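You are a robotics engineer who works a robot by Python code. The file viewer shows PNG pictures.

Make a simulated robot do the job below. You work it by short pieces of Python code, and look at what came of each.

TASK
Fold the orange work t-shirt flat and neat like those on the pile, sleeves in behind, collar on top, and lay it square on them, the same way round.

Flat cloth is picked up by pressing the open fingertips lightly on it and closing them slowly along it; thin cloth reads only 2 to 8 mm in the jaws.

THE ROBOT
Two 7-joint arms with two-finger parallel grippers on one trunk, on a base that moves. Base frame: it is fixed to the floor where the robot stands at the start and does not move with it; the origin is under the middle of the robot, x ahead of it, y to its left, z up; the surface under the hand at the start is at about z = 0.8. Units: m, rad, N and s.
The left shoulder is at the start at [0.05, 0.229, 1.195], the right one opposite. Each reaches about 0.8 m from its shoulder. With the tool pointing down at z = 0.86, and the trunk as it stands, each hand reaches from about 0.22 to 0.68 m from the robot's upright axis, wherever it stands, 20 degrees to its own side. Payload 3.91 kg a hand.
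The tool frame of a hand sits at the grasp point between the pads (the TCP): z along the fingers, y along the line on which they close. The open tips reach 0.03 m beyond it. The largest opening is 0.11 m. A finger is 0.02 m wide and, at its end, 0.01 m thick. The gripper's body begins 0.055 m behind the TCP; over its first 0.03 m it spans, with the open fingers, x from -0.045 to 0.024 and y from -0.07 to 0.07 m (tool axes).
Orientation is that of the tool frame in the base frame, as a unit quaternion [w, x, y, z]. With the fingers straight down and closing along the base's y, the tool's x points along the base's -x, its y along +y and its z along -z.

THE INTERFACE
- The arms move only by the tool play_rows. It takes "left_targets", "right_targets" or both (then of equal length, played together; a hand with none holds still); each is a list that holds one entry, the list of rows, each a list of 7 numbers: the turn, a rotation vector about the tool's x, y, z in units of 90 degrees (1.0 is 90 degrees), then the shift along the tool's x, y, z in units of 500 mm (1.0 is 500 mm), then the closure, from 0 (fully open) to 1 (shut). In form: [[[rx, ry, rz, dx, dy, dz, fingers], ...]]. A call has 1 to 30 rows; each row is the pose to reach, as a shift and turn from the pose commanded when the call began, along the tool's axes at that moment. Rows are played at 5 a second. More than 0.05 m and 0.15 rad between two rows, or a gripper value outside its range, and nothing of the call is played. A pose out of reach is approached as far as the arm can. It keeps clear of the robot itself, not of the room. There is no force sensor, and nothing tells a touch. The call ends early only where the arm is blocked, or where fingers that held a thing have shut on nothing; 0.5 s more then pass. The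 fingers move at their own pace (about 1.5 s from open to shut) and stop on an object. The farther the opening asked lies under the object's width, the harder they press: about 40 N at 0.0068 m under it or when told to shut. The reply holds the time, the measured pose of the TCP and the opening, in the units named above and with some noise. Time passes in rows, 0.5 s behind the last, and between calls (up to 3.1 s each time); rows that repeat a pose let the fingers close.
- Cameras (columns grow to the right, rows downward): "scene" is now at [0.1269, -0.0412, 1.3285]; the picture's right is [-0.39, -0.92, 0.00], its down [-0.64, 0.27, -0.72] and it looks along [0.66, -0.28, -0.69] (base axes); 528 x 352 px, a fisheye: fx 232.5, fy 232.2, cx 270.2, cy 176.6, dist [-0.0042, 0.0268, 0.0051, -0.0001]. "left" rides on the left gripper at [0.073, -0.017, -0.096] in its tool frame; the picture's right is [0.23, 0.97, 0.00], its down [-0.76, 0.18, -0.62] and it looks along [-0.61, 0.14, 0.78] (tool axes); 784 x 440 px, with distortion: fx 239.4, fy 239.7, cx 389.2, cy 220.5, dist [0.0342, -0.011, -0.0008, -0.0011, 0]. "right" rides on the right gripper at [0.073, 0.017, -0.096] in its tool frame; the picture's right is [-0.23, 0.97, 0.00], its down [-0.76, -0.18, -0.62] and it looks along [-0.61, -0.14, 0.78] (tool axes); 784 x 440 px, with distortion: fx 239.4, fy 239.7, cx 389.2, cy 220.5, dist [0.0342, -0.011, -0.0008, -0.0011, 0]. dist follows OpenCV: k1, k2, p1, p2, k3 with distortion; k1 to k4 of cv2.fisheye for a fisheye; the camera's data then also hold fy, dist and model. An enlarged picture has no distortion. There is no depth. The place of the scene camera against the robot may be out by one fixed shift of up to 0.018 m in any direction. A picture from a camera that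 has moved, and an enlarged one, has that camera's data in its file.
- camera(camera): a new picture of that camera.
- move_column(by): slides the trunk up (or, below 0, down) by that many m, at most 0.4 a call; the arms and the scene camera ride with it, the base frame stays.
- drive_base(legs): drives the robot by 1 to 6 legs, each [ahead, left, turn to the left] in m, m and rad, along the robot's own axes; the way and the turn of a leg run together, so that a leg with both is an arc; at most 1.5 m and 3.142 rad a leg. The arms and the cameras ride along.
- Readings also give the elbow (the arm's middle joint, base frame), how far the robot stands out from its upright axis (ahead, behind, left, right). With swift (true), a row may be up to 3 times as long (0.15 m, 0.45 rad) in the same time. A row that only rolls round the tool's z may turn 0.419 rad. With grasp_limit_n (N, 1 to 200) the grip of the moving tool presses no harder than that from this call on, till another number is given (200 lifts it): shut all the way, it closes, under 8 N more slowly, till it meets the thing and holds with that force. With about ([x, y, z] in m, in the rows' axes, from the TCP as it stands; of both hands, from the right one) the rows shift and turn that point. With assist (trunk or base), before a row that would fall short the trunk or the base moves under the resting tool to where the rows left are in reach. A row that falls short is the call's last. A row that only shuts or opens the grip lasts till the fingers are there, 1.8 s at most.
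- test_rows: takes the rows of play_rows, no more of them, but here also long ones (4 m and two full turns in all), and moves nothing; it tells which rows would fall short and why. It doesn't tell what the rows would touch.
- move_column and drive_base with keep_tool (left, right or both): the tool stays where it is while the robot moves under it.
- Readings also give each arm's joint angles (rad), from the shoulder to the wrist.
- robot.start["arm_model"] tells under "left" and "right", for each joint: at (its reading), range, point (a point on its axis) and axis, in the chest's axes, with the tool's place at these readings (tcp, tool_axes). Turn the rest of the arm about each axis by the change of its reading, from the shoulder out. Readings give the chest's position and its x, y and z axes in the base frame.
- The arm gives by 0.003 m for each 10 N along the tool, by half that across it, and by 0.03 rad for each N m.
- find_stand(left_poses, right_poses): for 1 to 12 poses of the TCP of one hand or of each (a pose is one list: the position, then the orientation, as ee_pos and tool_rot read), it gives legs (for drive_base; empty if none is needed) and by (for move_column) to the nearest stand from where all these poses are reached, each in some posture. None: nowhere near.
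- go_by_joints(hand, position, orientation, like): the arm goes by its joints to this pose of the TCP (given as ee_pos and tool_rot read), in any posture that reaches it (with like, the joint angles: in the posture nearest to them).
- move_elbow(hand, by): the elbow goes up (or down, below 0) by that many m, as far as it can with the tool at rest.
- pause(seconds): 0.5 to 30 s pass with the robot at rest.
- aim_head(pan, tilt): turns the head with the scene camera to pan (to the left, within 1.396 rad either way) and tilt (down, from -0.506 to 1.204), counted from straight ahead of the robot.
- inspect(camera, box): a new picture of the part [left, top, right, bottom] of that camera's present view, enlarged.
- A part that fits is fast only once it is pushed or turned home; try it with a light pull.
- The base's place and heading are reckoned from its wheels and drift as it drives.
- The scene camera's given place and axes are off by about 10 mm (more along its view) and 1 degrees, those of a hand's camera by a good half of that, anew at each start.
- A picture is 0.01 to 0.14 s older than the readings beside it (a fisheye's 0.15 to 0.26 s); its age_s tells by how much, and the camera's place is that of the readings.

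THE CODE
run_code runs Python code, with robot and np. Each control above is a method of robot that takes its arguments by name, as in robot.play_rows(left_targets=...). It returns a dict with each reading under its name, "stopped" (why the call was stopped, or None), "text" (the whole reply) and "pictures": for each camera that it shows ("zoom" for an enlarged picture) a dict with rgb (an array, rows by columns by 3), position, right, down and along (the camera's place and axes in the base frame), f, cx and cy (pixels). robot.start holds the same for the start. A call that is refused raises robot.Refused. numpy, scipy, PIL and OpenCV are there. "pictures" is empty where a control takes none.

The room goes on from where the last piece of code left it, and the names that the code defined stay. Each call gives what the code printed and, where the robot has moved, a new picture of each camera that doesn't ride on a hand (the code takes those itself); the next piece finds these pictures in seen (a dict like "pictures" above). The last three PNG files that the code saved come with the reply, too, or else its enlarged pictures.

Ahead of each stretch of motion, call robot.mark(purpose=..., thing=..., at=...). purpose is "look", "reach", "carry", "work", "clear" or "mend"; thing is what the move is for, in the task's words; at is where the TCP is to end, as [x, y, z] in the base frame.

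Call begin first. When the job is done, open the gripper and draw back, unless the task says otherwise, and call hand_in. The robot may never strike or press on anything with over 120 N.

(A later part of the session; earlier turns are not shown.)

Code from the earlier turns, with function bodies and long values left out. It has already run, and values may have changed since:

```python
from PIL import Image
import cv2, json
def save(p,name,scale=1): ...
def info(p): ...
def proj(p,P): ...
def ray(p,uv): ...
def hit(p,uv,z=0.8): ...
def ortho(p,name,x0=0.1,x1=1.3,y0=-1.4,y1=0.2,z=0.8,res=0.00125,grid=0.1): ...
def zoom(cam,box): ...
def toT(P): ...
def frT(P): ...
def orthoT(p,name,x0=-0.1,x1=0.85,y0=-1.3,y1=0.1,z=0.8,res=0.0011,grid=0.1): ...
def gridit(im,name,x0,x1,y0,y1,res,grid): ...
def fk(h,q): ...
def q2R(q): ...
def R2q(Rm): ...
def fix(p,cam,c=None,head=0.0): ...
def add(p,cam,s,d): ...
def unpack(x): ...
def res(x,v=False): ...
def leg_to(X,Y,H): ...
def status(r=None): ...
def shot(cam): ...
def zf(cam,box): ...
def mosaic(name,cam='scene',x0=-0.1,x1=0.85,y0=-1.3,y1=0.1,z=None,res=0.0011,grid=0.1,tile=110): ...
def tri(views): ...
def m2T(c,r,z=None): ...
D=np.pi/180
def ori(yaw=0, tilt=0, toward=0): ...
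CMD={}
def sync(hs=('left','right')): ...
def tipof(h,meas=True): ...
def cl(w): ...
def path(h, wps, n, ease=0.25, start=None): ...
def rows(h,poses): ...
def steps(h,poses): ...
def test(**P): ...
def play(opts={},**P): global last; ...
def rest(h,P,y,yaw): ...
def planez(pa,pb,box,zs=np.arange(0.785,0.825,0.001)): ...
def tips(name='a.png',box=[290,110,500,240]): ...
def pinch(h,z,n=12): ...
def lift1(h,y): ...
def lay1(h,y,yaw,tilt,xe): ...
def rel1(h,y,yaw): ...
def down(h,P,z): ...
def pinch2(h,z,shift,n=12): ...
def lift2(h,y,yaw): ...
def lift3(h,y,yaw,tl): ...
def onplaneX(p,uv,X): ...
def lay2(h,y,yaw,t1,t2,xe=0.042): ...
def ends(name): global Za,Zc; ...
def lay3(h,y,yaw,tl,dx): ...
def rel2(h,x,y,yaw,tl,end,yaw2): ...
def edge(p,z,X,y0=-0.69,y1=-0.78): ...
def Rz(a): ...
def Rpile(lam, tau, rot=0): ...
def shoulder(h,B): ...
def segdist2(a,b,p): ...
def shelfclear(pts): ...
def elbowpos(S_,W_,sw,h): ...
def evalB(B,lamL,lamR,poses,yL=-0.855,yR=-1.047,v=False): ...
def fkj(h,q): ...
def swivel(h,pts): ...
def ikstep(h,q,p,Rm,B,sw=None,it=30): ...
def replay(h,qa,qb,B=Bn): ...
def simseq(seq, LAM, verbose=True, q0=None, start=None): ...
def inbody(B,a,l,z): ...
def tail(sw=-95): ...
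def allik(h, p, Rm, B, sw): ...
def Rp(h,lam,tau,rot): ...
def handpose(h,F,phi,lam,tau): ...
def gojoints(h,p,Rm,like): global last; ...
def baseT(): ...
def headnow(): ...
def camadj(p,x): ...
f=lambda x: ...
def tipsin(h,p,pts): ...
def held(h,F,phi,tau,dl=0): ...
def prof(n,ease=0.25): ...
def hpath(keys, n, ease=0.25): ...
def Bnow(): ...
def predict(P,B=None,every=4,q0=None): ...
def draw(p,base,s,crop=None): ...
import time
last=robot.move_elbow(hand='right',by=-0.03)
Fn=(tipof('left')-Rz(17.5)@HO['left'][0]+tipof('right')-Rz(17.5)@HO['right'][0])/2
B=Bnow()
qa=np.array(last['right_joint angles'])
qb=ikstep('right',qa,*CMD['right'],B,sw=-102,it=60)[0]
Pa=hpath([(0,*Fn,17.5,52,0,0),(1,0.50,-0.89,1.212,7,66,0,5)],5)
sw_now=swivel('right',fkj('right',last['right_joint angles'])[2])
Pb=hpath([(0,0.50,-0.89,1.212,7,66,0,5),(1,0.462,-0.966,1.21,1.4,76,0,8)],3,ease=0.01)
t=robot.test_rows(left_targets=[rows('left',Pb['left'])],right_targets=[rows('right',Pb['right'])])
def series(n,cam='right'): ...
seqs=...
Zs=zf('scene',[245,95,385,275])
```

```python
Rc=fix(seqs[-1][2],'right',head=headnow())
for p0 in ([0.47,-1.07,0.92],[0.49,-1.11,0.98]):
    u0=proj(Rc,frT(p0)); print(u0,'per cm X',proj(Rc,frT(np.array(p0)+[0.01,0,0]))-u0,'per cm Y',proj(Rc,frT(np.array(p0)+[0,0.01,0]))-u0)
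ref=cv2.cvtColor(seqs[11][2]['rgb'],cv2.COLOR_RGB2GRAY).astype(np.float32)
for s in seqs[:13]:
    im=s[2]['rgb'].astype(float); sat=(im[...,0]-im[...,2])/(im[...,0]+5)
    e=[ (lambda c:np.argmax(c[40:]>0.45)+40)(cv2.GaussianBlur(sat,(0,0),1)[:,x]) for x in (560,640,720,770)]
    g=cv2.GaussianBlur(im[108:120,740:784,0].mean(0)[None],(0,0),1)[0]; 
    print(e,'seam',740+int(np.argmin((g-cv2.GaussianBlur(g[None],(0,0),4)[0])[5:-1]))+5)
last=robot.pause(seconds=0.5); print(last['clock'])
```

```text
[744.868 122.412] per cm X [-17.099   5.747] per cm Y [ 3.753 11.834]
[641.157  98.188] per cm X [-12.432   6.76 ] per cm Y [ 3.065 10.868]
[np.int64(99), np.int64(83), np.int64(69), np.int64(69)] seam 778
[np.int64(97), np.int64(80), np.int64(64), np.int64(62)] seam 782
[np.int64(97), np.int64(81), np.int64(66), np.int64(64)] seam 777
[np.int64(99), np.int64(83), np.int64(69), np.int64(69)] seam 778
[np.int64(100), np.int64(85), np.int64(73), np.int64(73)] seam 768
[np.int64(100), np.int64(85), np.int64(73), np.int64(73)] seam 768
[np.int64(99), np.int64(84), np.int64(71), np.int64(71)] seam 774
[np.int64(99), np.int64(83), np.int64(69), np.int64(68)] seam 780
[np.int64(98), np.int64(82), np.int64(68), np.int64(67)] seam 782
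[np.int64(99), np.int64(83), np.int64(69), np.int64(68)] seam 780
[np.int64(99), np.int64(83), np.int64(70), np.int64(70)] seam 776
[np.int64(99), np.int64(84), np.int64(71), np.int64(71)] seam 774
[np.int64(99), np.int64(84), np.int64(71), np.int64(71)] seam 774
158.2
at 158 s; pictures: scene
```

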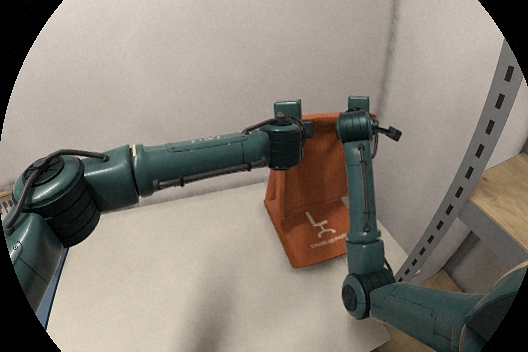

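```python
Zs=zf('scene',[245,95,385,275])
for nm,uv,z in (('hem mid',(530,690),0.925),('hem left',(335,758),0.92),('hem right',(712,634),0.925),('shoulder L',(280,650),0.925)): print(nm,toT(hit(Zs,np.array(uv)/2.2,z)[0]))
def simchain(keys,Ls=0.335,tau=76,c=0.03,kl=1.9,kq=0.5,wn=10,mu=0.7,T=None,N=14,off=0.0,zp=0.835):
    keys=np.array(keys,float); tk=np.arange(len(keys))*0.2; T=T or tk[-1]+0.8; dt=0.0005; l=Ls/N; g=9.81; Bs=g*c**3
    h=keys[0,:2].copy(); hv=np.zeros(2); P=np.array([[h[0]+off,h[1]-l*i] for i in range(N+1)]); V=np.zeros_like(P); rec=[]
    ks=8e5*l/0.024
    for it in range(int((T+2)/dt)):
        t=it*dt-2; aim=np.array([np.interp(t-0.05,tk,keys[:,j]) for j in range(2)]); hv+=dt*(wn*wn*(aim-h)-2*wn*hv); h+=dt*hv
        ta=(np.interp(t-0.25,tk,keys[:,2]) if keys.shape[1]>2 else tau)*D
        P[0]=h+[off,0]; V[0]=hv; Q=np.vstack([P[0]-l*np.array([np.sin(ta),-np.cos(ta)]),P])
        d=P[1:]-P[:-1]; n=np.linalg.norm(d,axis=1)[:,None]; u=d/n; f=u*(ks*(n-l)+200*((V[1:]-V[:-1])*u).sum(1)[:,None]); A=np.zeros_like(P); A[:-1]+=f; A[1:]-=f
        k=Q[2:]-2*Q[1:-1]+Q[:-2]; Ab=np.zeros_like(Q); Ab[2:]-=k; Ab[1:-1]+=2*k; Ab[:-2]-=k; A+=Bs/l**4*Ab[1:]
        A[:,1]-=g; A-=V*((8 if t<-0.2 else kl)+kq*np.linalg.norm(V,axis=1)[:,None]); V+=dt*A
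        gz=np.where((P[:,0]>0.31)&(P[:,0]<0.66),zp,np.maximum(0.805,zp-np.minimum(abs(P[:,0]-0.66),abs(P[:,0]-0.31))))
        m=(P[:,1]+dt*V[:,1]<gz); dv=np.where(m,np.maximum(-V[:,1],0),0); V[:,1]+=dv; V[:,0]-=np.sign(V[:,0])*np.minimum(abs(V[:,0]),mu*dv)
        P+=dt*V
        if t>=0 and it%100==0: rec.append((t,P.copy()))
    return rec
rec=simchain([[0.505,1.21],[0.49,1.21],[0.475,1.21],[0.46,1.21]],Ls=0.30,T=2.6)
print([(round(t-1.1,2),round((P[-1,0]-rec[-1][1][-1,0])*1000)) for t,P in rec[14::2]], rec[-1][1][-1])
```

```text
hem mid [ 0.45  -0.93   0.925]
hem left [ 0.44  -0.813  0.92 ]
hem right [ 0.46  -1.05   0.925]
shoulder L [ 0.524 -0.809  0.925]
[(-0.4, 15), (-0.3, 4), (-0.2, -7), (-0.1, -15), (0.0, -16), (0.1, -10), (0.2, -2), (0.3, 2), (0.4, 5), (0.5, 5), (0.6, 1), (0.7, -4), (0.8, -7), (0.9, -8), (1.0, -6), (1.1, -4), (1.2, -2), (1.3, 1), (1.4, 1)] [0.467 0.909]
at 158 s; pictures: 369_zoom.png
```

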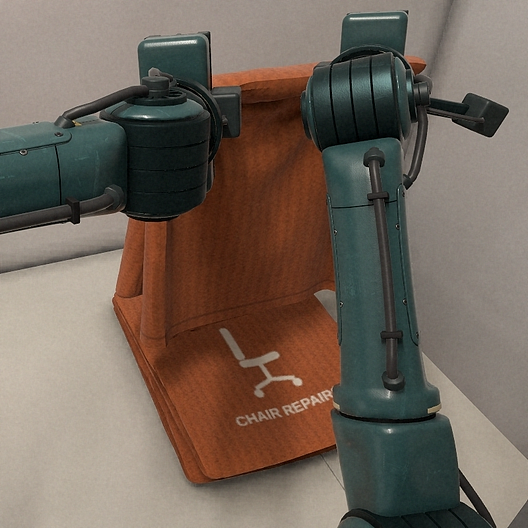

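```python
cands={'A':[[0.462,1.21],[0.425,1.20],[0.385,1.185],[0.47,1.185],[0.555,1.185],[0.555,1.15],[0.545,1.07],[0.535,1.045]],
'B':[[0.462,1.21],[0.425,1.20],[0.385,1.185],[0.47,1.185],[0.555,1.185],[0.552,1.125],[0.54,1.055],[0.535,1.045]],
'C':[[0.462,1.21],[0.42,1.20],[0.375,1.19],[0.465,1.19],[0.555,1.19],[0.555,1.17],[0.54,1.07],[0.535,1.045]],
'D':[[0.462,1.21],[0.42,1.20],[0.375,1.19],[0.465,1.19],[0.555,1.19],[0.553,1.14],[0.538,1.05],[0.535,1.045]]}
W_=np.full((4*230,1200,3),255,np.uint8)
for r_,(k,keys) in enumerate(cands.items()):
    out=[]
    for c_,(wn,kq) in enumerate(((8,1.5),(10,0.5),(16,0.5))):
        for Ls,off,col in ((0.325,0.03,(200,60,0)),(0.29,-0.01,(0,60,200))):
            rec=simchain(keys,Ls=Ls,wn=wn,kq=kq,off=off,T=2.2); tc=[t for t,P in rec if P[:,1].min()<0.838]
            out.append((round(max(P[-1,0] for t,P in rec),3),round(rec[-1][1][-1,0],3),round(tc[0],2) if tc else None))
            tx=lambda P:np.c_[(P[:,0]-0.2)*520+c_*400,(1.23-P[:,1])*520+r_*230].astype(np.int32)
            for t,P in rec[18:32:2]: cv2.polylines(W_,[tx(P)],False,tuple(int(255-(255-v)*0.35) for v in col),1)
            cv2.polylines(W_,[tx(rec[-1][1])],False,col,2); cv2.polylines(W_,[tx(np.array([[0.31,0.805],[0.31,0.835],[0.66,0.835],[0.66,0.805]]))],False,(0,0,0),1)
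    print(k,[tuple(float(v) if v else v for v in o) for o in out])
Image.fromarray(W_).save('a.png')
```

```text
A [(0.565, 0.565, 1.2), (0.612, 0.604, 1.35), (0.584, 0.581, 1.15), (0.638, 0.622, 1.35), (0.612, 0.606, 1.1), (0.661, 0.633, 1.3)]
B [(0.538, 0.538, 1.15), (0.587, 0.584, 1.3), (0.558, 0.558, 1.1), (0.623, 0.617, 1.3), (0.577, 0.577, 1.05), (0.649, 0.609, 1.25)]
C [(0.596, 0.595, 1.25), (0.616, 0.607, 1.4), (0.635, 0.627, 1.25), (0.646, 0.622, 1.4), (0.71, 0.687, 1.2), (0.672, 0.629, 1.35)]
D [(0.551, 0.551, 1.2), (0.599, 0.598, 1.3), (0.573, 0.573, 1.15), (0.641, 0.621, 1.3), (0.6, 0.593, 1.1), (0.664, 0.629, 1.3)]
at 158 s; pictures: a.png
```

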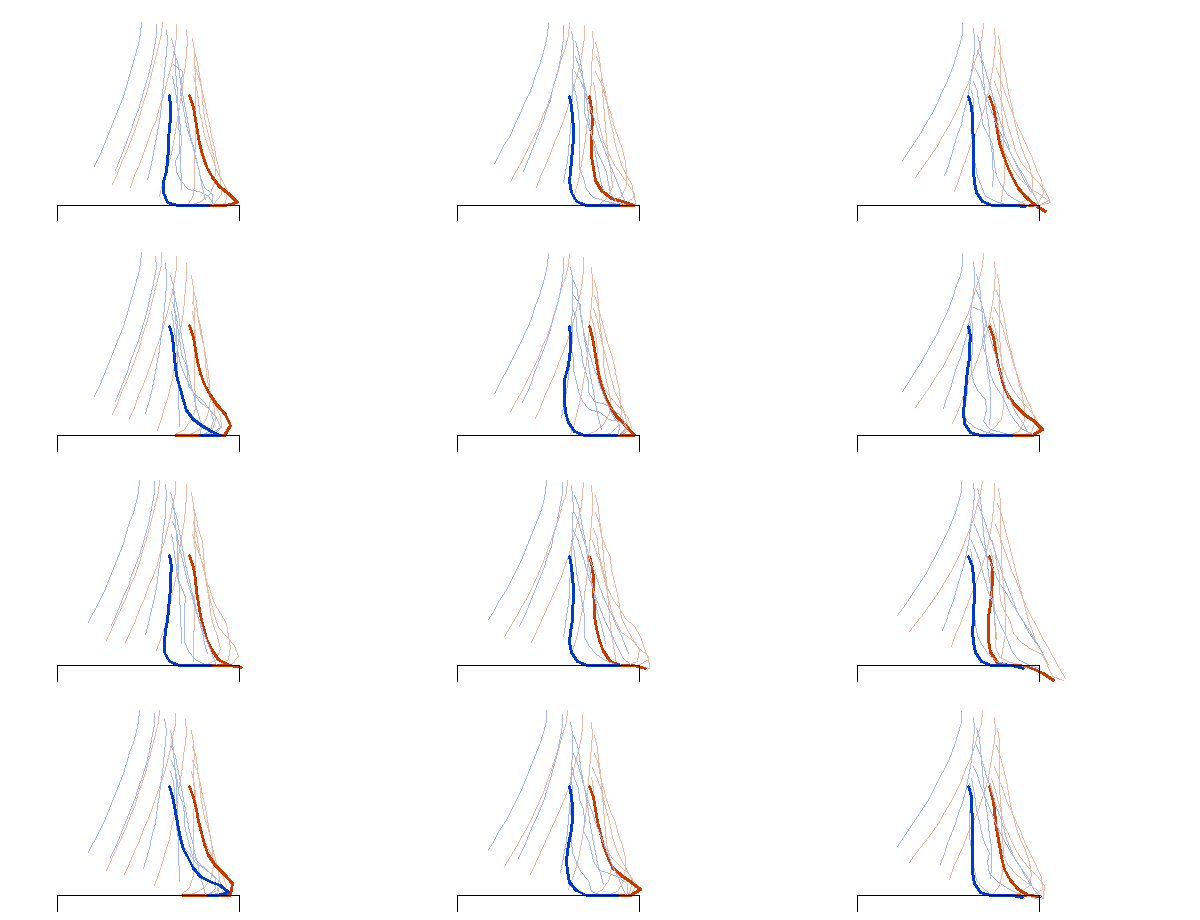

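```python
def simbatch(K,Ls,off,wn,kl,kq,dly,c,T=2.5,N=12,mu=0.7,zp=0.835,keep=False):
    M=len(K); tk=np.arange(K.shape[1])*0.2; dt=0.001; l=(Ls/N)[:,None,None]; g=9.81; Bs=(g*c**3)[:,None,None]
    h=K[:,0,:].copy(); hv=np.zeros((M,2)); P=np.zeros((M,N+1,2)); P[:,:,0]=(h[:,0]+off)[:,None]; P[:,:,1]=h[:,1:2]-l[:,:,0]*np.arange(N+1); V=np.zeros_like(P)
    dirn=np.array([np.sin(76*D),-np.cos(76*D)]); ar=np.arange(M); rec=[]
    def at(t,j):
        s=np.clip(t/0.2,0,len(tk)-1-1e-9); i=s.astype(int); return K[ar,i,j]+(s-i)*(K[ar,i+1,j]-K[ar,i,j])
    for it in range(int((T+1.2)/dt)):
        t=it*dt-1.2; aim=np.c_[at(t-0.05-dly,0),at(t-0.05+0*dly,1)]; hv+=dt*((wn*wn)[:,None]*(aim-h)-2*wn[:,None]*hv); h+=dt*hv
        P[:,0]=h; P[:,0,0]+=off; V[:,0]=hv; Q=np.concatenate([P[:,:1]-l*dirn,P],1)
        d=P[:,1:]-P[:,:-1]; n=np.linalg.norm(d,axis=2,keepdims=True); u=d/n; f=u*(3e5*(n-l)+100*((V[:,1:]-V[:,:-1])*u).sum(2,keepdims=True)); A=np.zeros_like(P); A[:,:-1]+=f; A[:,1:]-=f
        k=Q[:,2:]-2*Q[:,1:-1]+Q[:,:-2]; Ab=np.zeros_like(Q); Ab[:,2:]-=k; Ab[:,1:-1]+=2*k; Ab[:,:-2]-=k; A+=Bs/l**4*Ab[:,1:]
        A[...,1]-=g; A-=V*((10 if t<-0.1 else kl[:,None,None])+kq[:,None,None]*np.linalg.norm(V,axis=2,keepdims=True)); V+=dt*A
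        gz=np.where(P[...,0]<0.66,zp,np.maximum(0.805,zp-(P[...,0]-0.66)))
        m=(P[...,1]+dt*V[...,1]<gz); dv=np.where(m,np.maximum(-V[...,1],0),0); V[...,1]+=dv; V[...,0]-=np.sign(V[...,0])*np.minimum(abs(V[...,0]),mu*dv)
        P+=dt*V
    return P
import itertools
C=[]
for xb,zs,z5,z6,x6 in itertools.product((0.375,0.40),(1.21,1.23),(0,-0.03,-0.06),(1.06,1.10,1.14),(0.545,)):
    C.append([[0.462,1.21],[(0.462+xb)/2,(1.21+zs)/2],[xb,zs],[(xb+0.555)/2,zs],[0.555,zs],[0.555,zs+z5],[x6,z6],[0.535,1.045]])
C=np.array(C); models=[(8,1.9,1.0,0.0,0.035),(10,1.9,0.5,0.0,0.03),(16,1.9,0.5,0.0,0.03),(10,1.9,0.5,0.12,0.035),(10,1.5,2.0,0.05,0.04)]
rowsb=[(i,j,k) for i in range(len(C)) for j in range(len(models)) for k in (0,1)]; I=np.array(rowsb); Mo=np.array(models)[I[:,1]]
Pf=simbatch(C[I[:,0]],np.where(I[:,2]==0,0.325,0.29),np.where(I[:,2]==0,0.03,-0.01),Mo[:,0],Mo[:,1],Mo[:,2],Mo[:,3],Mo[:,4])
tipx=Pf[:,-1,0].reshape(len(C),len(models),2); tuck=(Pf[:,-1,0]<Pf[:,-2,0]).reshape(len(C),len(models),2)
for i in range(len(C)): print(C[i,2],C[i,5,1].round(2),C[i,6,1],'collar',tipx[i,:,0],tuck[i,:,0].astype(int),'hem',tipx[i,:,1],tuck[i,:,1].astype(int))
```

```text
[0.375 1.21 ] 1.21 1.06 collar [0.63  0.695 0.701 0.569 0.621] [1 0 0 1 1] hem [0.616 0.624 0.633 0.609 0.616] [0 0 0 1 0]
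[0.375 1.21 ] 1.21 1.1 collar [0.653 0.682 0.691 0.597 0.633] [1 0 0 1 1] hem [0.609 0.617 0.621 0.626 0.628] [0 0 0 0 0]
[0.375 1.21 ] 1.21 1.14 collar [0.666 0.677 0.683 0.628 0.683] [0 0 0 1 0] hem [0.6   0.605 0.616 0.63  0.621] [0 0 0 0 0]
[0.375 1.21 ] 1.18 1.06 collar [0.614 0.627 0.699 0.546 0.592] [1 1 0 1 1] hem [0.614 0.624 0.636 0.586 0.628] [0 0 0 1 0]
[0.375 1.21 ] 1.18 1.1 collar [0.63  0.676 0.681 0.569 0.619] [1 0 0 1 1] hem [0.61  0.619 0.627 0.614 0.626] [0 0 0 0 0]
[0.375 1.21 ] 1.18 1.14 collar [0.659 0.675 0.683 0.622 0.677] [0 0 0 1 0] hem [0.6   0.608 0.62  0.628 0.619] [0 0 0 0 0]
[0.375 1.21 ] 1.15 1.06 collar [0.584 0.595 0.609 0.53  0.555] [1 1 1 1 1] hem [0.599 0.623 0.635 0.558 0.608] [0 0 0 1 1]
[0.375 1.21 ] 1.15 1.1 collar [0.602 0.606 0.619 0.552 0.569] [1 1 1 1 1] hem [0.61  0.622 0.631 0.629 0.618] [0 0 0 0 0]
[0.375 1.21 ] 1.15 1.14 collar [0.648 0.673 0.679 0.582 0.605] [1 0 0 1 1] hem [0.602 0.612 0.617 0.627 0.617] [0 0 0 0 0]
[0.375 1.23 ] 1.23 1.06 collar [0.626 0.688 0.699 0.581 0.634] [1 0 0 1 1] hem [0.616 0.622 0.629 0.622 0.618] [0 0 0 0 0]
[0.375 1.23 ] 1.23 1.1 collar [0.659 0.68  0.691 0.614 0.631] [0 0 0 1 1] hem [0.607 0.613 0.619 0.628 0.627] [0 0 0 0 0]
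[0.375 1.23 ] 1.23 1.14 collar [0.665 0.677 0.684 0.667 0.683] [0 0 0 0 0] hem [0.597 0.603 0.615 0.629 0.62 ] [0 0 0 0 0]
[0.375 1.23 ] 1.2 1.06 collar [0.628 0.688 0.697 0.562 0.613] [1 0 0 1 1] hem [0.615 0.624 0.635 0.602 0.608] [0 0 0 1 0]
[0.375 1.23 ] 1.2 1.1 collar [0.653 0.677 0.683 0.59  0.632] [1 0 0 1 1] hem [0.608 0.616 0.624 0.621 0.625] [0 0 0 0 0]
[0.375 1.23 ] 1.2 1.14 collar [0.66  0.674 0.684 0.628 0.676] [0 0 0 1 0] hem [0.598 0.606 0.618 0.629 0.619] [0 0 0 0 0]
[0.375 1.23 ] 1.17 1.06 collar [0.615 0.627 0.683 0.542 0.583] [1 1 0 1 1] hem [0.612 0.622 0.635 0.579 0.62 ] [0 0 0 1 0]
[0.375 1.23 ] 1.17 1.1 collar [0.631 0.68  0.68  0.563 0.609] [1 0 0 1 1] hem [0.609 0.619 0.629 0.622 0.621] [0 0 0 0 0]
[0.375 1.23 ] 1.17 1.14 collar [0.655 0.672 0.681 0.618 0.632] [0 0 0 1 1] hem [0.599 0.61  0.617 0.627 0.616] [0 0 0 0 0]
[0.4  1.21] 1.21 1.06 collar [0.629 0.648 0.695 0.573 0.623] [1 1 0 1 1] hem [0.609 0.618 0.626 0.599 0.607] [0 0 0 1 0]
[0.4  1.21] 1.21 1.1 collar [0.645 0.665 0.674 0.599 0.631] [1 0 0 1 1] hem [0.602 0.613 0.625 0.607 0.621] [0 0 0 0 0]
[0.4  1.21] 1.21 1.14 collar [0.653 0.659 0.68  0.628 0.671] [0 0 0 1 0] hem [0.592 0.602 0.616 0.622 0.614] [0 0 0 0 0]
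[0.4  1.21] 1.18 1.06 collar [0.616 0.629 0.687 0.55  0.597] [1 1 0 1 1] hem [0.606 0.617 0.626 0.582 0.623] [0 0 0 1 0]
[0.4  1.21] 1.18 1.1 collar [0.628 0.651 0.677 0.572 0.62 ] [1 1 0 1 1] hem [0.603 0.615 0.625 0.617 0.617] [0 0 0 0 0]
[0.4  1.21] 1.18 1.14 collar [0.645 0.666 0.674 0.619 0.655] [0 0 0 1 1] hem [0.593 0.604 0.613 0.622 0.612] [0 0 0 0 0]
[0.4  1.21] 1.15 1.06 collar [0.588 0.597 0.608 0.529 0.562] [1 1 1 1 1] hem [0.589 0.597 0.624 0.559 0.603] [0 0 0 1 1]
[0.4  1.21] 1.15 1.1 collar [0.603 0.606 0.609 0.546 0.574] [1 1 1 1 1] hem [0.602 0.615 0.627 0.612 0.61 ] [0 0 0 1 0]
[0.4  1.21] 1.15 1.14 collar [0.629 0.656 0.671 0.576 0.607] [1 1 0 1 1] hem [0.595 0.605 0.61  0.621 0.611] [0 0 0 0 0]
[0.4  1.23] 1.23 1.06 collar [0.628 0.686 0.695 0.585 0.632] [1 0 0 1 1] hem [0.608 0.618 0.627 0.607 0.61 ] [0 0 0 1 0]
[0.4  1.23] 1.23 1.1 collar [0.646 0.66  0.671 0.612 0.632] [0 0 0 1 1] hem [0.601 0.611 0.622 0.616 0.621] [0 0 0 0 0]
[0.4  1.23] 1.23 1.14 collar [0.654 0.66  0.681 0.623 0.667] [0 0 0 1 0] hem [0.591 0.601 0.614 0.622 0.614] [0 0 0 0 0]
[0.4  1.23] 1.2 1.06 collar [0.626 0.646 0.688 0.568 0.616] [1 1 0 1 1] hem [0.606 0.616 0.625 0.594 0.603] [0 0 0 1 0]
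[0.4  1.23] 1.2 1.1 collar [0.638 0.665 0.673 0.593 0.631] [1 0 0 1 1] hem [0.601 0.612 0.625 0.601 0.618] [0 0 0 0 0]
[0.4  1.23] 1.2 1.14 collar [0.65  0.663 0.678 0.628 0.645] [0 0 0 1 0] hem [0.591 0.601 0.613 0.621 0.612] [0 0 0 0 0]
[0.4  1.23] 1.17 1.06 collar [0.613 0.624 0.646 0.545 0.59 ] [1 1 1 1 1] hem [0.603 0.616 0.623 0.576 0.612] [0 0 0 1 0]
[0.4  1.23] 1.17 1.1 collar [0.626 0.646 0.69  0.565 0.612] [1 1 0 1 1] hem [0.601 0.614 0.625 0.62  0.612] [0 0 0 0 0]
[0.4  1.23] 1.17 1.14 collar [0.646 0.663 0.668 0.618 0.629] [0 0 0 1 1] hem [0.593 0.602 0.61  0.622 0.609] [0 0 0 0 0]
at 158 s; pictures: none, as the robot has not moved
```

```python
YC=-0.967
KS=[(0.418,1.22,76),(0.375,1.23,76),(0.465,1.23,78),(0.556,1.23,80),(0.556,1.228,80),(0.546,1.14,77),(0.524,1.058,72),(0.52,1.05,71)]
PS={h:[held(h,[x,YC,z],1.4,tau,0 if h=='left' else 8)+(1.0,) for x,z,tau in KS] for h in ('left','right')}
test(**PS); predict(PS,every=1)
Kb=np.array([[[0.462,1.21]]+[k[:2] for k in KS]]*10); Mo=np.array(models)[np.arange(10)//2]; kk=np.arange(10)%2
Pf=simbatch(Kb,np.where(kk==0,0.325,0.29),np.where(kk==0,0.03,-0.01),Mo[:,0],Mo[:,1],Mo[:,2],Mo[:,3],Mo[:,4]); print(Pf[:,-1,0].reshape(5,2).T,(Pf[:,-1,0]<Pf[:,-2,0]).astype(int))
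```

```text
left max step (np.float64(0.091), 0.087)
right max step (np.float64(0.091), 0.087)
every row is in reach
l 0 [ 1.66 -0.1  -1.69  1.41  0.29 -0.98  0.12] err 0.000 lim 0.30 sw 9 E [ 0.189 -0.454  1.298] reach 0.490 
l 1 [ 1.69 -0.09 -1.67  1.57  0.3  -1.12  0.15] err 0.000 lim 0.31 sw 9 E [ 0.189 -0.451  1.307] reach 0.461 
l 2 [ 1.66 -0.14 -1.7   1.22  0.28 -0.82  0.08] err 0.000 lim 0.27 sw 9 E [ 0.187 -0.464  1.297] reach 0.523 
l 3 [ 1.61 -0.33 -1.74  0.62  0.38 -0.43 -0.06] err 0.000 lim 0.07 sw 10 E [ 0.171 -0.521  1.282] reach 0.593 
l 4 [ 1.61 -0.33 -1.74  0.62  0.37 -0.43 -0.06] err 0.000 lim 0.07 sw 10 E [ 0.171 -0.522  1.28 ] reach 0.594 
l 5 [ 1.45 -0.33 -1.75  0.61  0.14 -0.43  0.11] err 0.000 lim 0.07 sw 5 E [ 0.168 -0.522  1.234] reach 0.594 
l 6 [ 1.31 -0.33 -1.76  0.61  0.02 -0.44  0.2 ] err 0.000 lim 0.07 sw 1 E [ 0.16  -0.522  1.195] reach 0.594 
l 7 [ 1.3  -0.33 -1.76  0.63  0.04 -0.44  0.19] err 0.000 lim 0.08 sw 1 E [ 0.16  -0.52   1.193] reach 0.593 
r 0 [ 0.59  0.01  0.18  1.96 -0.66 -1.23 -1.46] err 0.000 lim 0.41 sw -95 E [ 0.075 -0.867  1.027] reach 0.374 clear 0.094
r 1 [ 0.54  0.01  0.19  2.13 -0.63 -1.32 -1.54] err 0.000 lim 0.39 sw -95 E [ 0.061 -0.867  1.017] reach 0.332 clear 0.085
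r 2 [ 0.7   0.01  0.16  1.76 -0.71 -1.14 -1.37] err 0.000 lim 0.41 sw -95 E [ 0.1   -0.868  1.049] reach 0.419 clear 0.101
r 3 [ 0.91  0.03  0.14  1.31 -0.84 -0.95 -1.13] err 0.000 lim 0.43 sw -95 E [ 0.142 -0.873  1.099] reach 0.509 clear 0.107
r 4 [ 0.91  0.03  0.14  1.31 -0.84 -0.95 -1.13] err 0.000 lim 0.43 sw -95 E [ 0.141 -0.873  1.098] reach 0.509 clear 0.107
r 5 [ 0.75  0.03  0.15  1.31 -0.89 -0.88 -1.03] err 0.000 lim 0.43 sw -94 E [ 0.111 -0.872  1.06 ] reach 0.509 clear 0.103
r 6 [ 0.61  0.02  0.15  1.31 -0.92 -0.84 -0.98] err 0.000 lim 0.42 sw -94 E [ 0.079 -0.871  1.03 ] reach 0.509 clear 0.100
r 7 [ 0.59  0.02  0.16  1.31 -0.92 -0.84 -0.99] err 0.000 lim 0.42 sw -94 E [ 0.075 -0.87   1.027] reach 0.508 clear 0.099
[[0.661 0.671 0.678 0.676 0.679]
 [0.588 0.59  0.593 0.619 0.609]] [0 0 0 0 0 0 0 0 0 0]
at 158 s; pictures: scene
```

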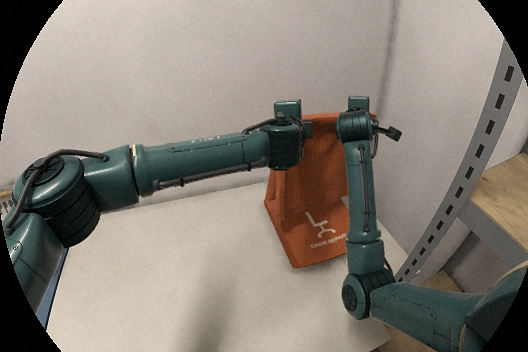

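```python
robot.mark(purpose='carry',thing='folded orange t-shirt: land its collar on the far end of the pile',at=frT([0.495,-0.84,1.06]).tolist())
Tb=last['clock']; play(opts=dict(swift=True),**PS); print(Tb,last['clock'],'swivel',swivel('right',fkj('right',last['right_joint angles'])[2]))
Image.fromarray(np.vstack([shot('left')['rgb'],shot('right')['rgb']])).save('a.png')
Zs=zf('scene',[240,125,385,275]); save(Zs,'c.png',2.2)
```

```text
left tip [0.5195, -0.8559, 1.0506] err [-0.0001, -0.0003, 0.0006] w 0.0066 elbow [ 0.16  -0.52   1.192] q [1.299, -0.325, -1.759, 0.628, 0.023, -0.443, 0.201]
right tip [0.5134, -1.0647, 1.0503] err [0.0001, 0.0, 0.0003] w 0.007 elbow [ 0.075 -0.871  1.027] q [0.593, 0.024, 0.148, 1.312, -0.92, -0.846, -0.976]
158.2 160.6 swivel -93.81281141053228
at 162 s; pictures: scene, a.png, c.png
```

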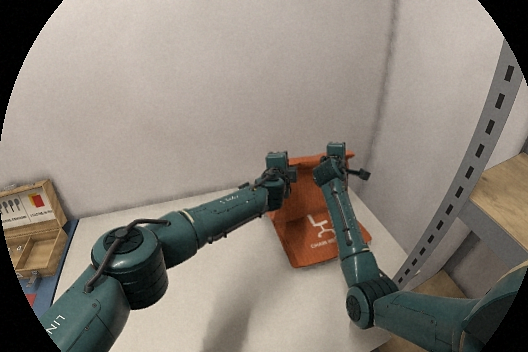

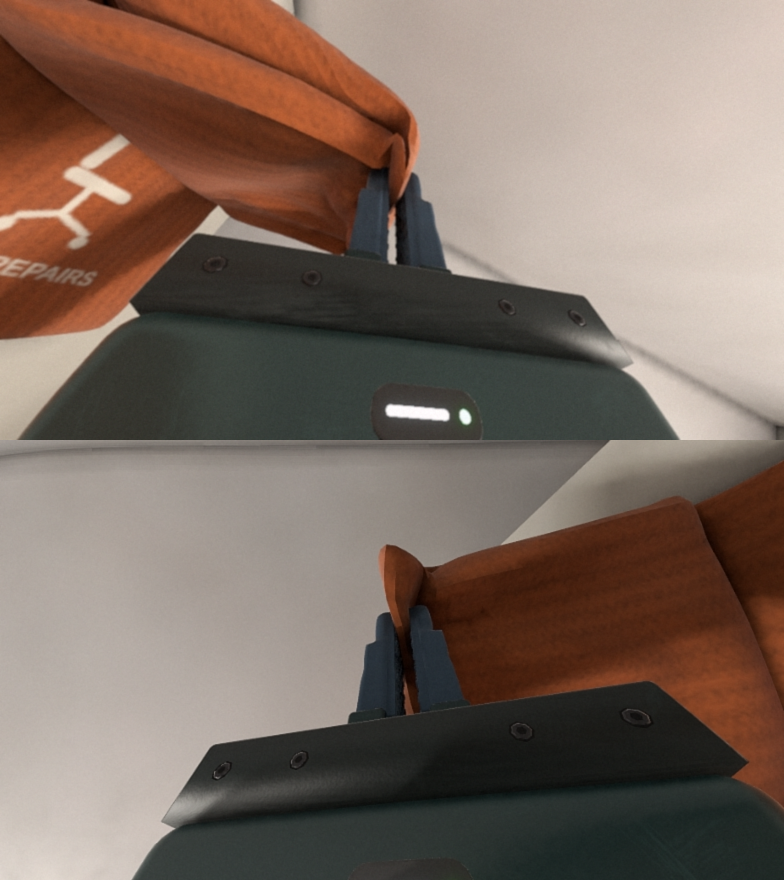

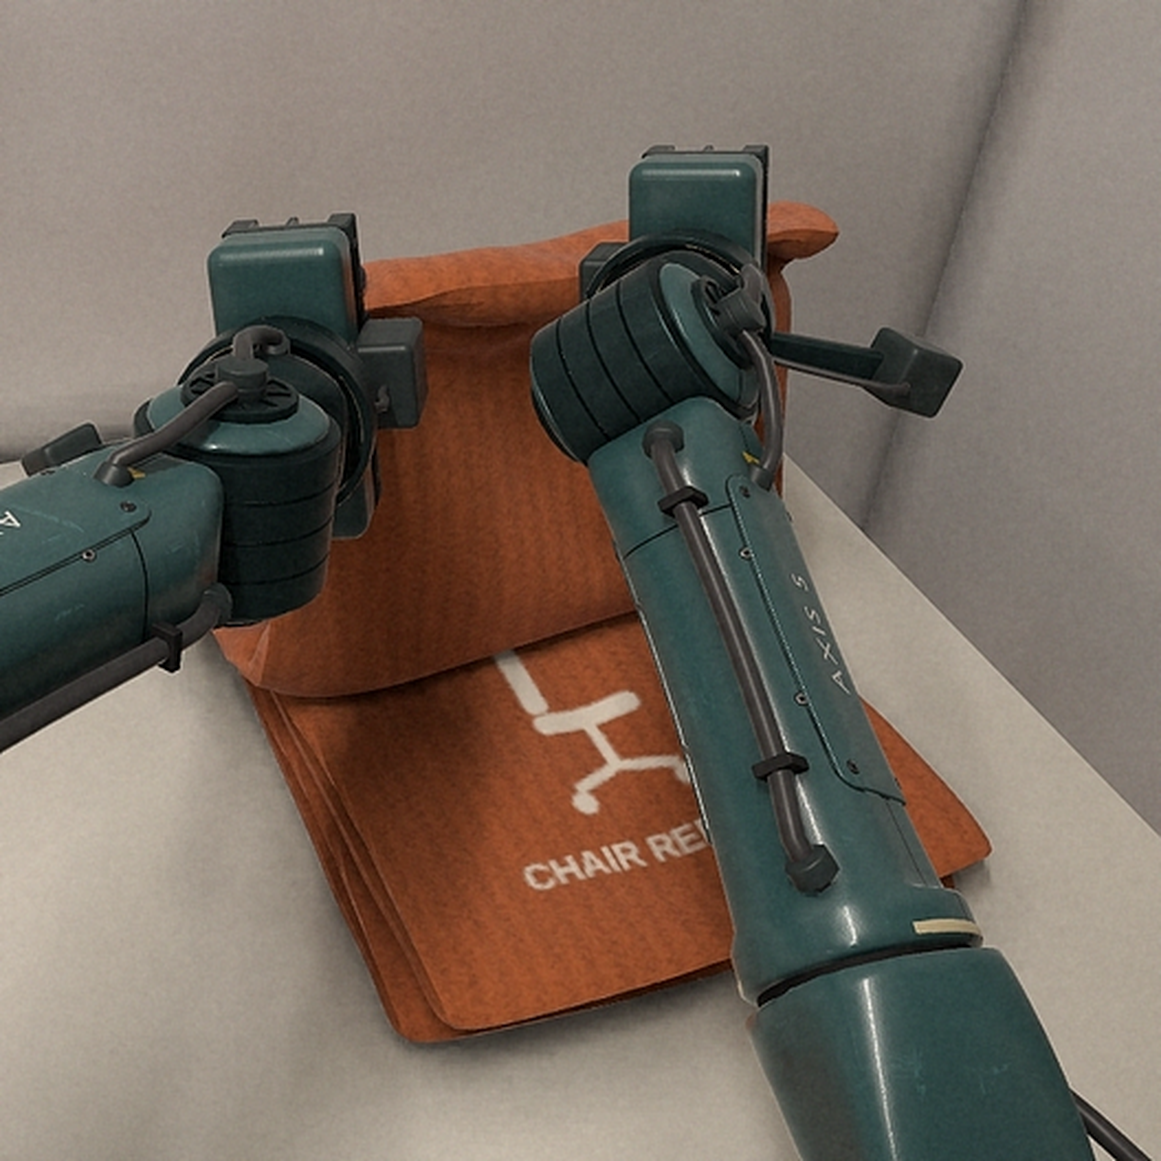

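```python
P3=hpath([(0,0.52,YC,1.05,1.4,71,0,8),(0.5,0.462,YC,0.992,1.4,62,0,6),(1,0.405,YC,0.94,1.4,52,0,4)],9)
predict(P3,every=5)
t=robot.test_rows(left_targets=[rows('left',P3['left'])],right_targets=[rows('right',P3['right'])]); print(t['text'])
if 'every row' in t['text']:
    robot.mark(purpose='carry',thing='folded orange t-shirt: lay it square on the pile',at=frT([0.315,-0.84,0.885]).tolist())
    play(**P3); print('swivel',swivel('right',fkj('right',last['right_joint angles'])[2]))
    Image.fromarray(np.vstack([shot('left')['rgb'],shot('right')['rgb']])).save('a.png')
    Zs=zf('scene',[240,140,385,285]); save(Zs,'c.png',2.2)
    mosaic('b.png',x0=0.25,x1=0.78,y0=-1.22,y1=-0.72,z=0.85,res=0.0005,grid=0.05)
```

```text
l 4 [ 1.23 -0.22 -1.78  0.92  0.15 -0.61  0.18] err 0.000 lim 0.18 sw -1 E [ 0.164 -0.49   1.17 ] reach 0.564 
l 8 [ 1.18 -0.19 -1.8   1.04  0.25 -0.68  0.17] err 0.000 lim 0.21 sw -3 E [ 0.161 -0.48   1.155] reach 0.549 
r 4 [ 0.37  0.03  0.16  1.53 -0.75 -0.93 -1.19] err 0.000 lim 0.43 sw -92 E [ 0.017 -0.873  0.991] reach 0.469 clear 0.086
r 8 [ 0.24  0.03  0.17  1.64 -0.66 -1.02 -1.32] err 0.000 lim 0.44 sw -90 E [-0.023 -0.875  0.976] reach 0.446 clear 0.076
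every row is in reach
left tip [0.405, -0.8552, 0.9404] err [0.0003, 0.0004, 0.0004] w 0.0066 elbow [ 0.161 -0.48   1.156] q [1.185, -0.19, -1.803, 1.038, 0.25, -0.681, 0.176]
right tip [0.3983, -1.0636, 0.9406] err [-0.0001, 0.0011, 0.0006] w 0.0068 elbow [-0.022 -0.871  0.977] q [0.241, 0.021, 0.183, 1.635, -0.661, -1.012, -1.33]
swivel -91.5542086861866
at 166 s; pictures: scene, a.png, c.png, b.png
```

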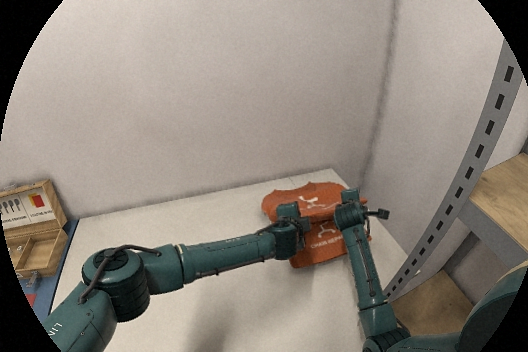

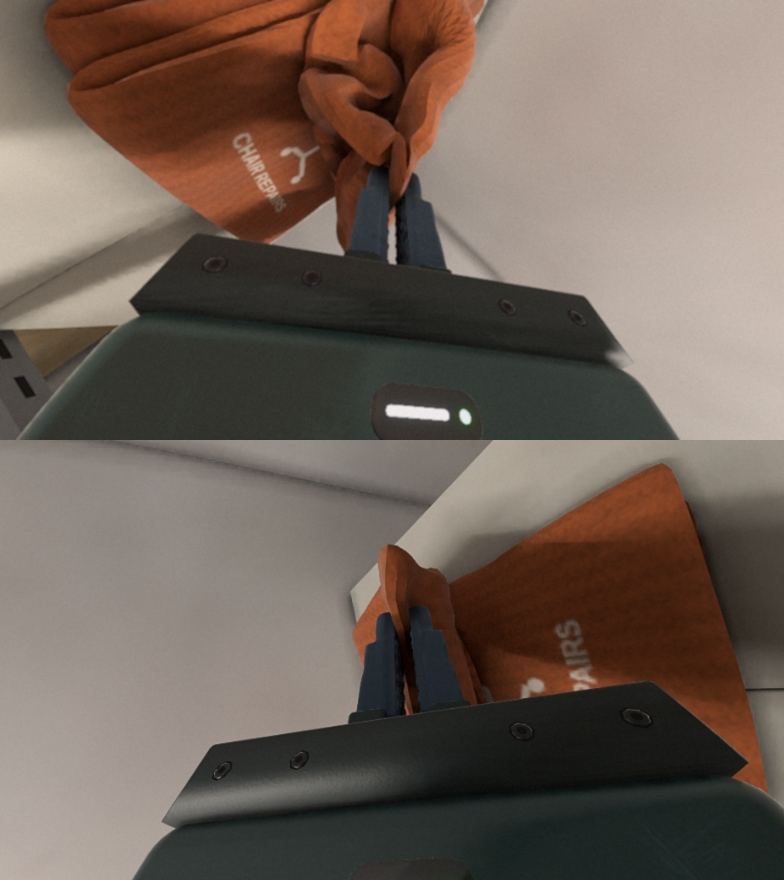

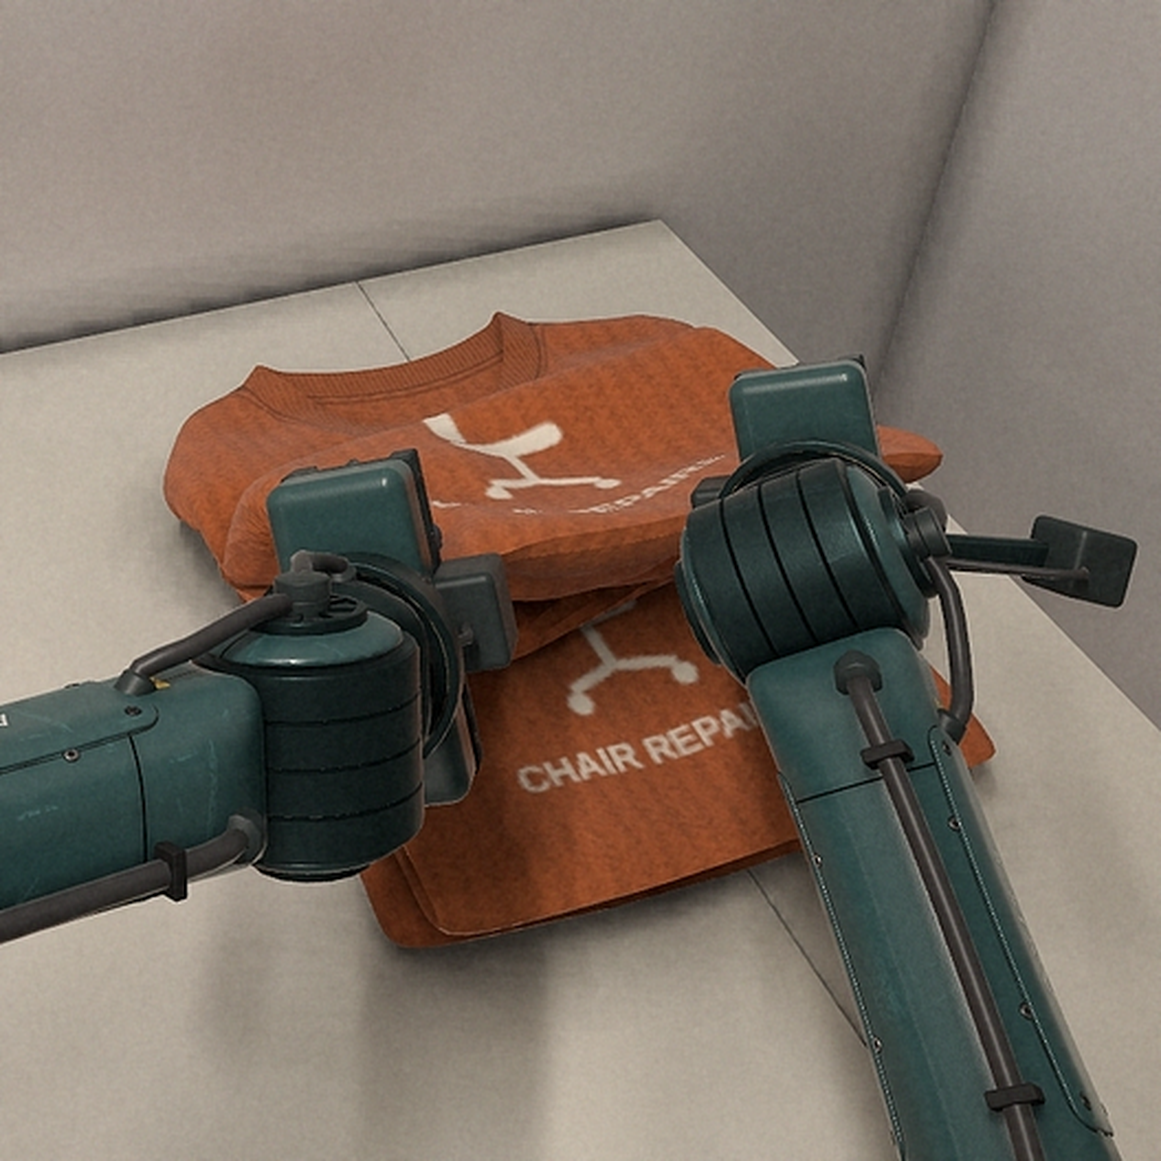

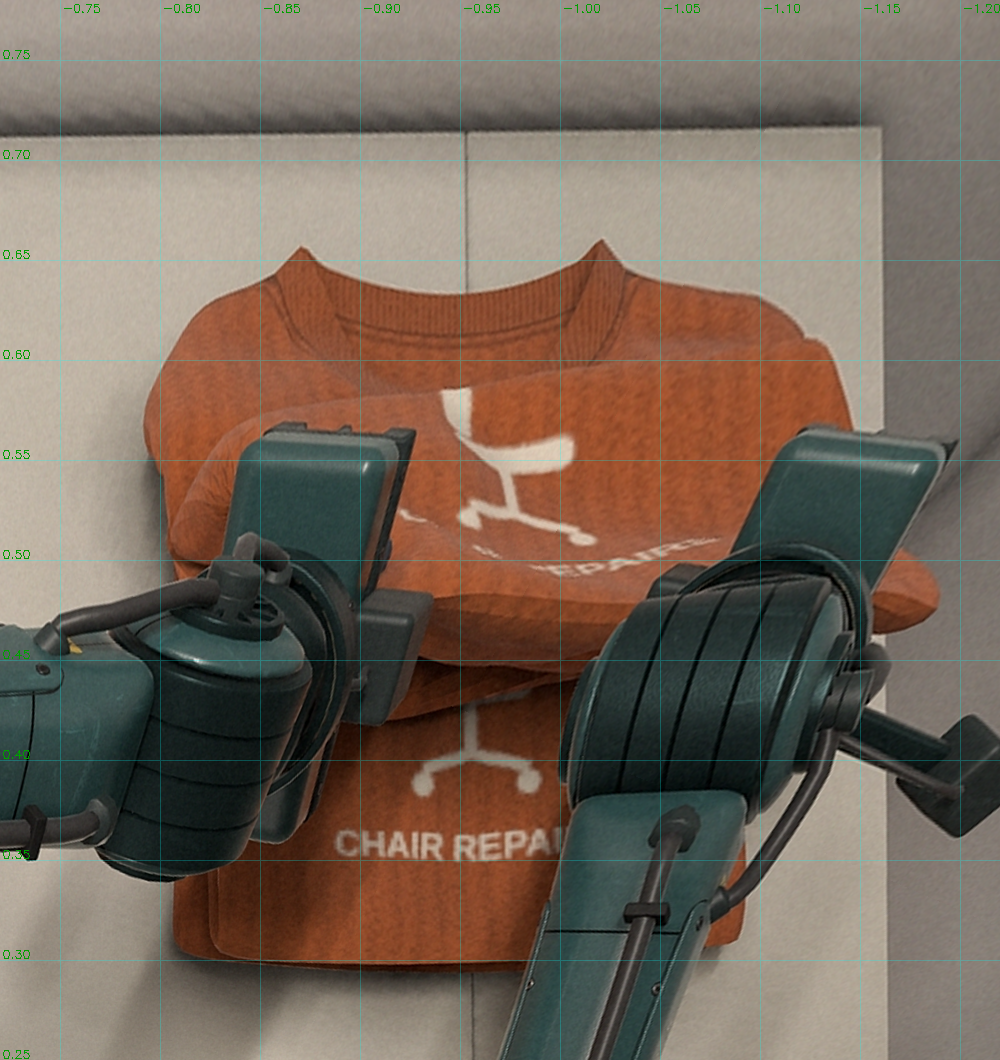

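```python
P4=hpath([(0,0.405,YC,0.94,1.4,52,0,4),(0.55,0.36,YC,0.928,1.4,46,0,4),(1,0.336,YC,0.90,1.4,42,0,4)],8)
predict(P4,every=4)
t=robot.test_rows(left_targets=[rows('left',P4['left'])],right_targets=[rows('right',P4['right'])]); print(t['text'])
def look():
    global Zs
    Image.fromarray(np.vstack([shot('left')['rgb'],shot('right')['rgb']])).save('a.png')
    Zs=zf('scene',[240,150,385,295]); save(Zs,'c.png',2.2)
    mosaic('b.png',x0=0.25,x1=0.78,y0=-1.22,y1=-0.72,z=0.855,res=0.0005,grid=0.05)
if 'every row' in t['text']:
    play(**P4); print('swivel',swivel('right',fkj('right',last['right_joint angles'])[2])); look()
```

```text
l 3 [ 1.18 -0.15 -1.8   1.19  0.31 -0.77  0.18] err 0.000 lim 0.25 sw -5 E [ 0.162 -0.469  1.152] reach 0.528 
l 7 [ 1.13 -0.15 -1.82  1.2   0.33 -0.77  0.2 ] err 0.000 lim 0.25 sw -6 E [ 0.156 -0.468  1.138] reach 0.526 
r 3 [ 0.14  0.02  0.19  1.76 -0.62 -1.1  -1.42] err 0.000 lim 0.42 sw -90 E [-0.051 -0.872  0.97 ] reach 0.420 clear 0.072
r 7 [ 0.07  0.02  0.19  1.77 -0.62 -1.12 -1.44] err 0.000 lim 0.42 sw -89 E [-0.072 -0.871  0.966] reach 0.417 clear 0.069
every row is in reach
left tip [0.3353, -0.8554, 0.8995] err [-0.0003, 0.0003, -0.0005] w 0.0066 elbow [ 0.156 -0.469  1.139] q [1.129, -0.152, -1.822, 1.203, 0.335, -0.775, 0.206]
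right tip [0.3289, -1.0634, 0.9005] err [-0.0005, 0.0012, 0.0005] w 0.0068 elbow [-0.072 -0.872  0.965] q [0.075, 0.023, 0.187, 1.775, -0.609, -1.127, -1.436]
swivel -89.39493184566413
at 171 s; pictures: scene, a.png, c.png, b.png
```

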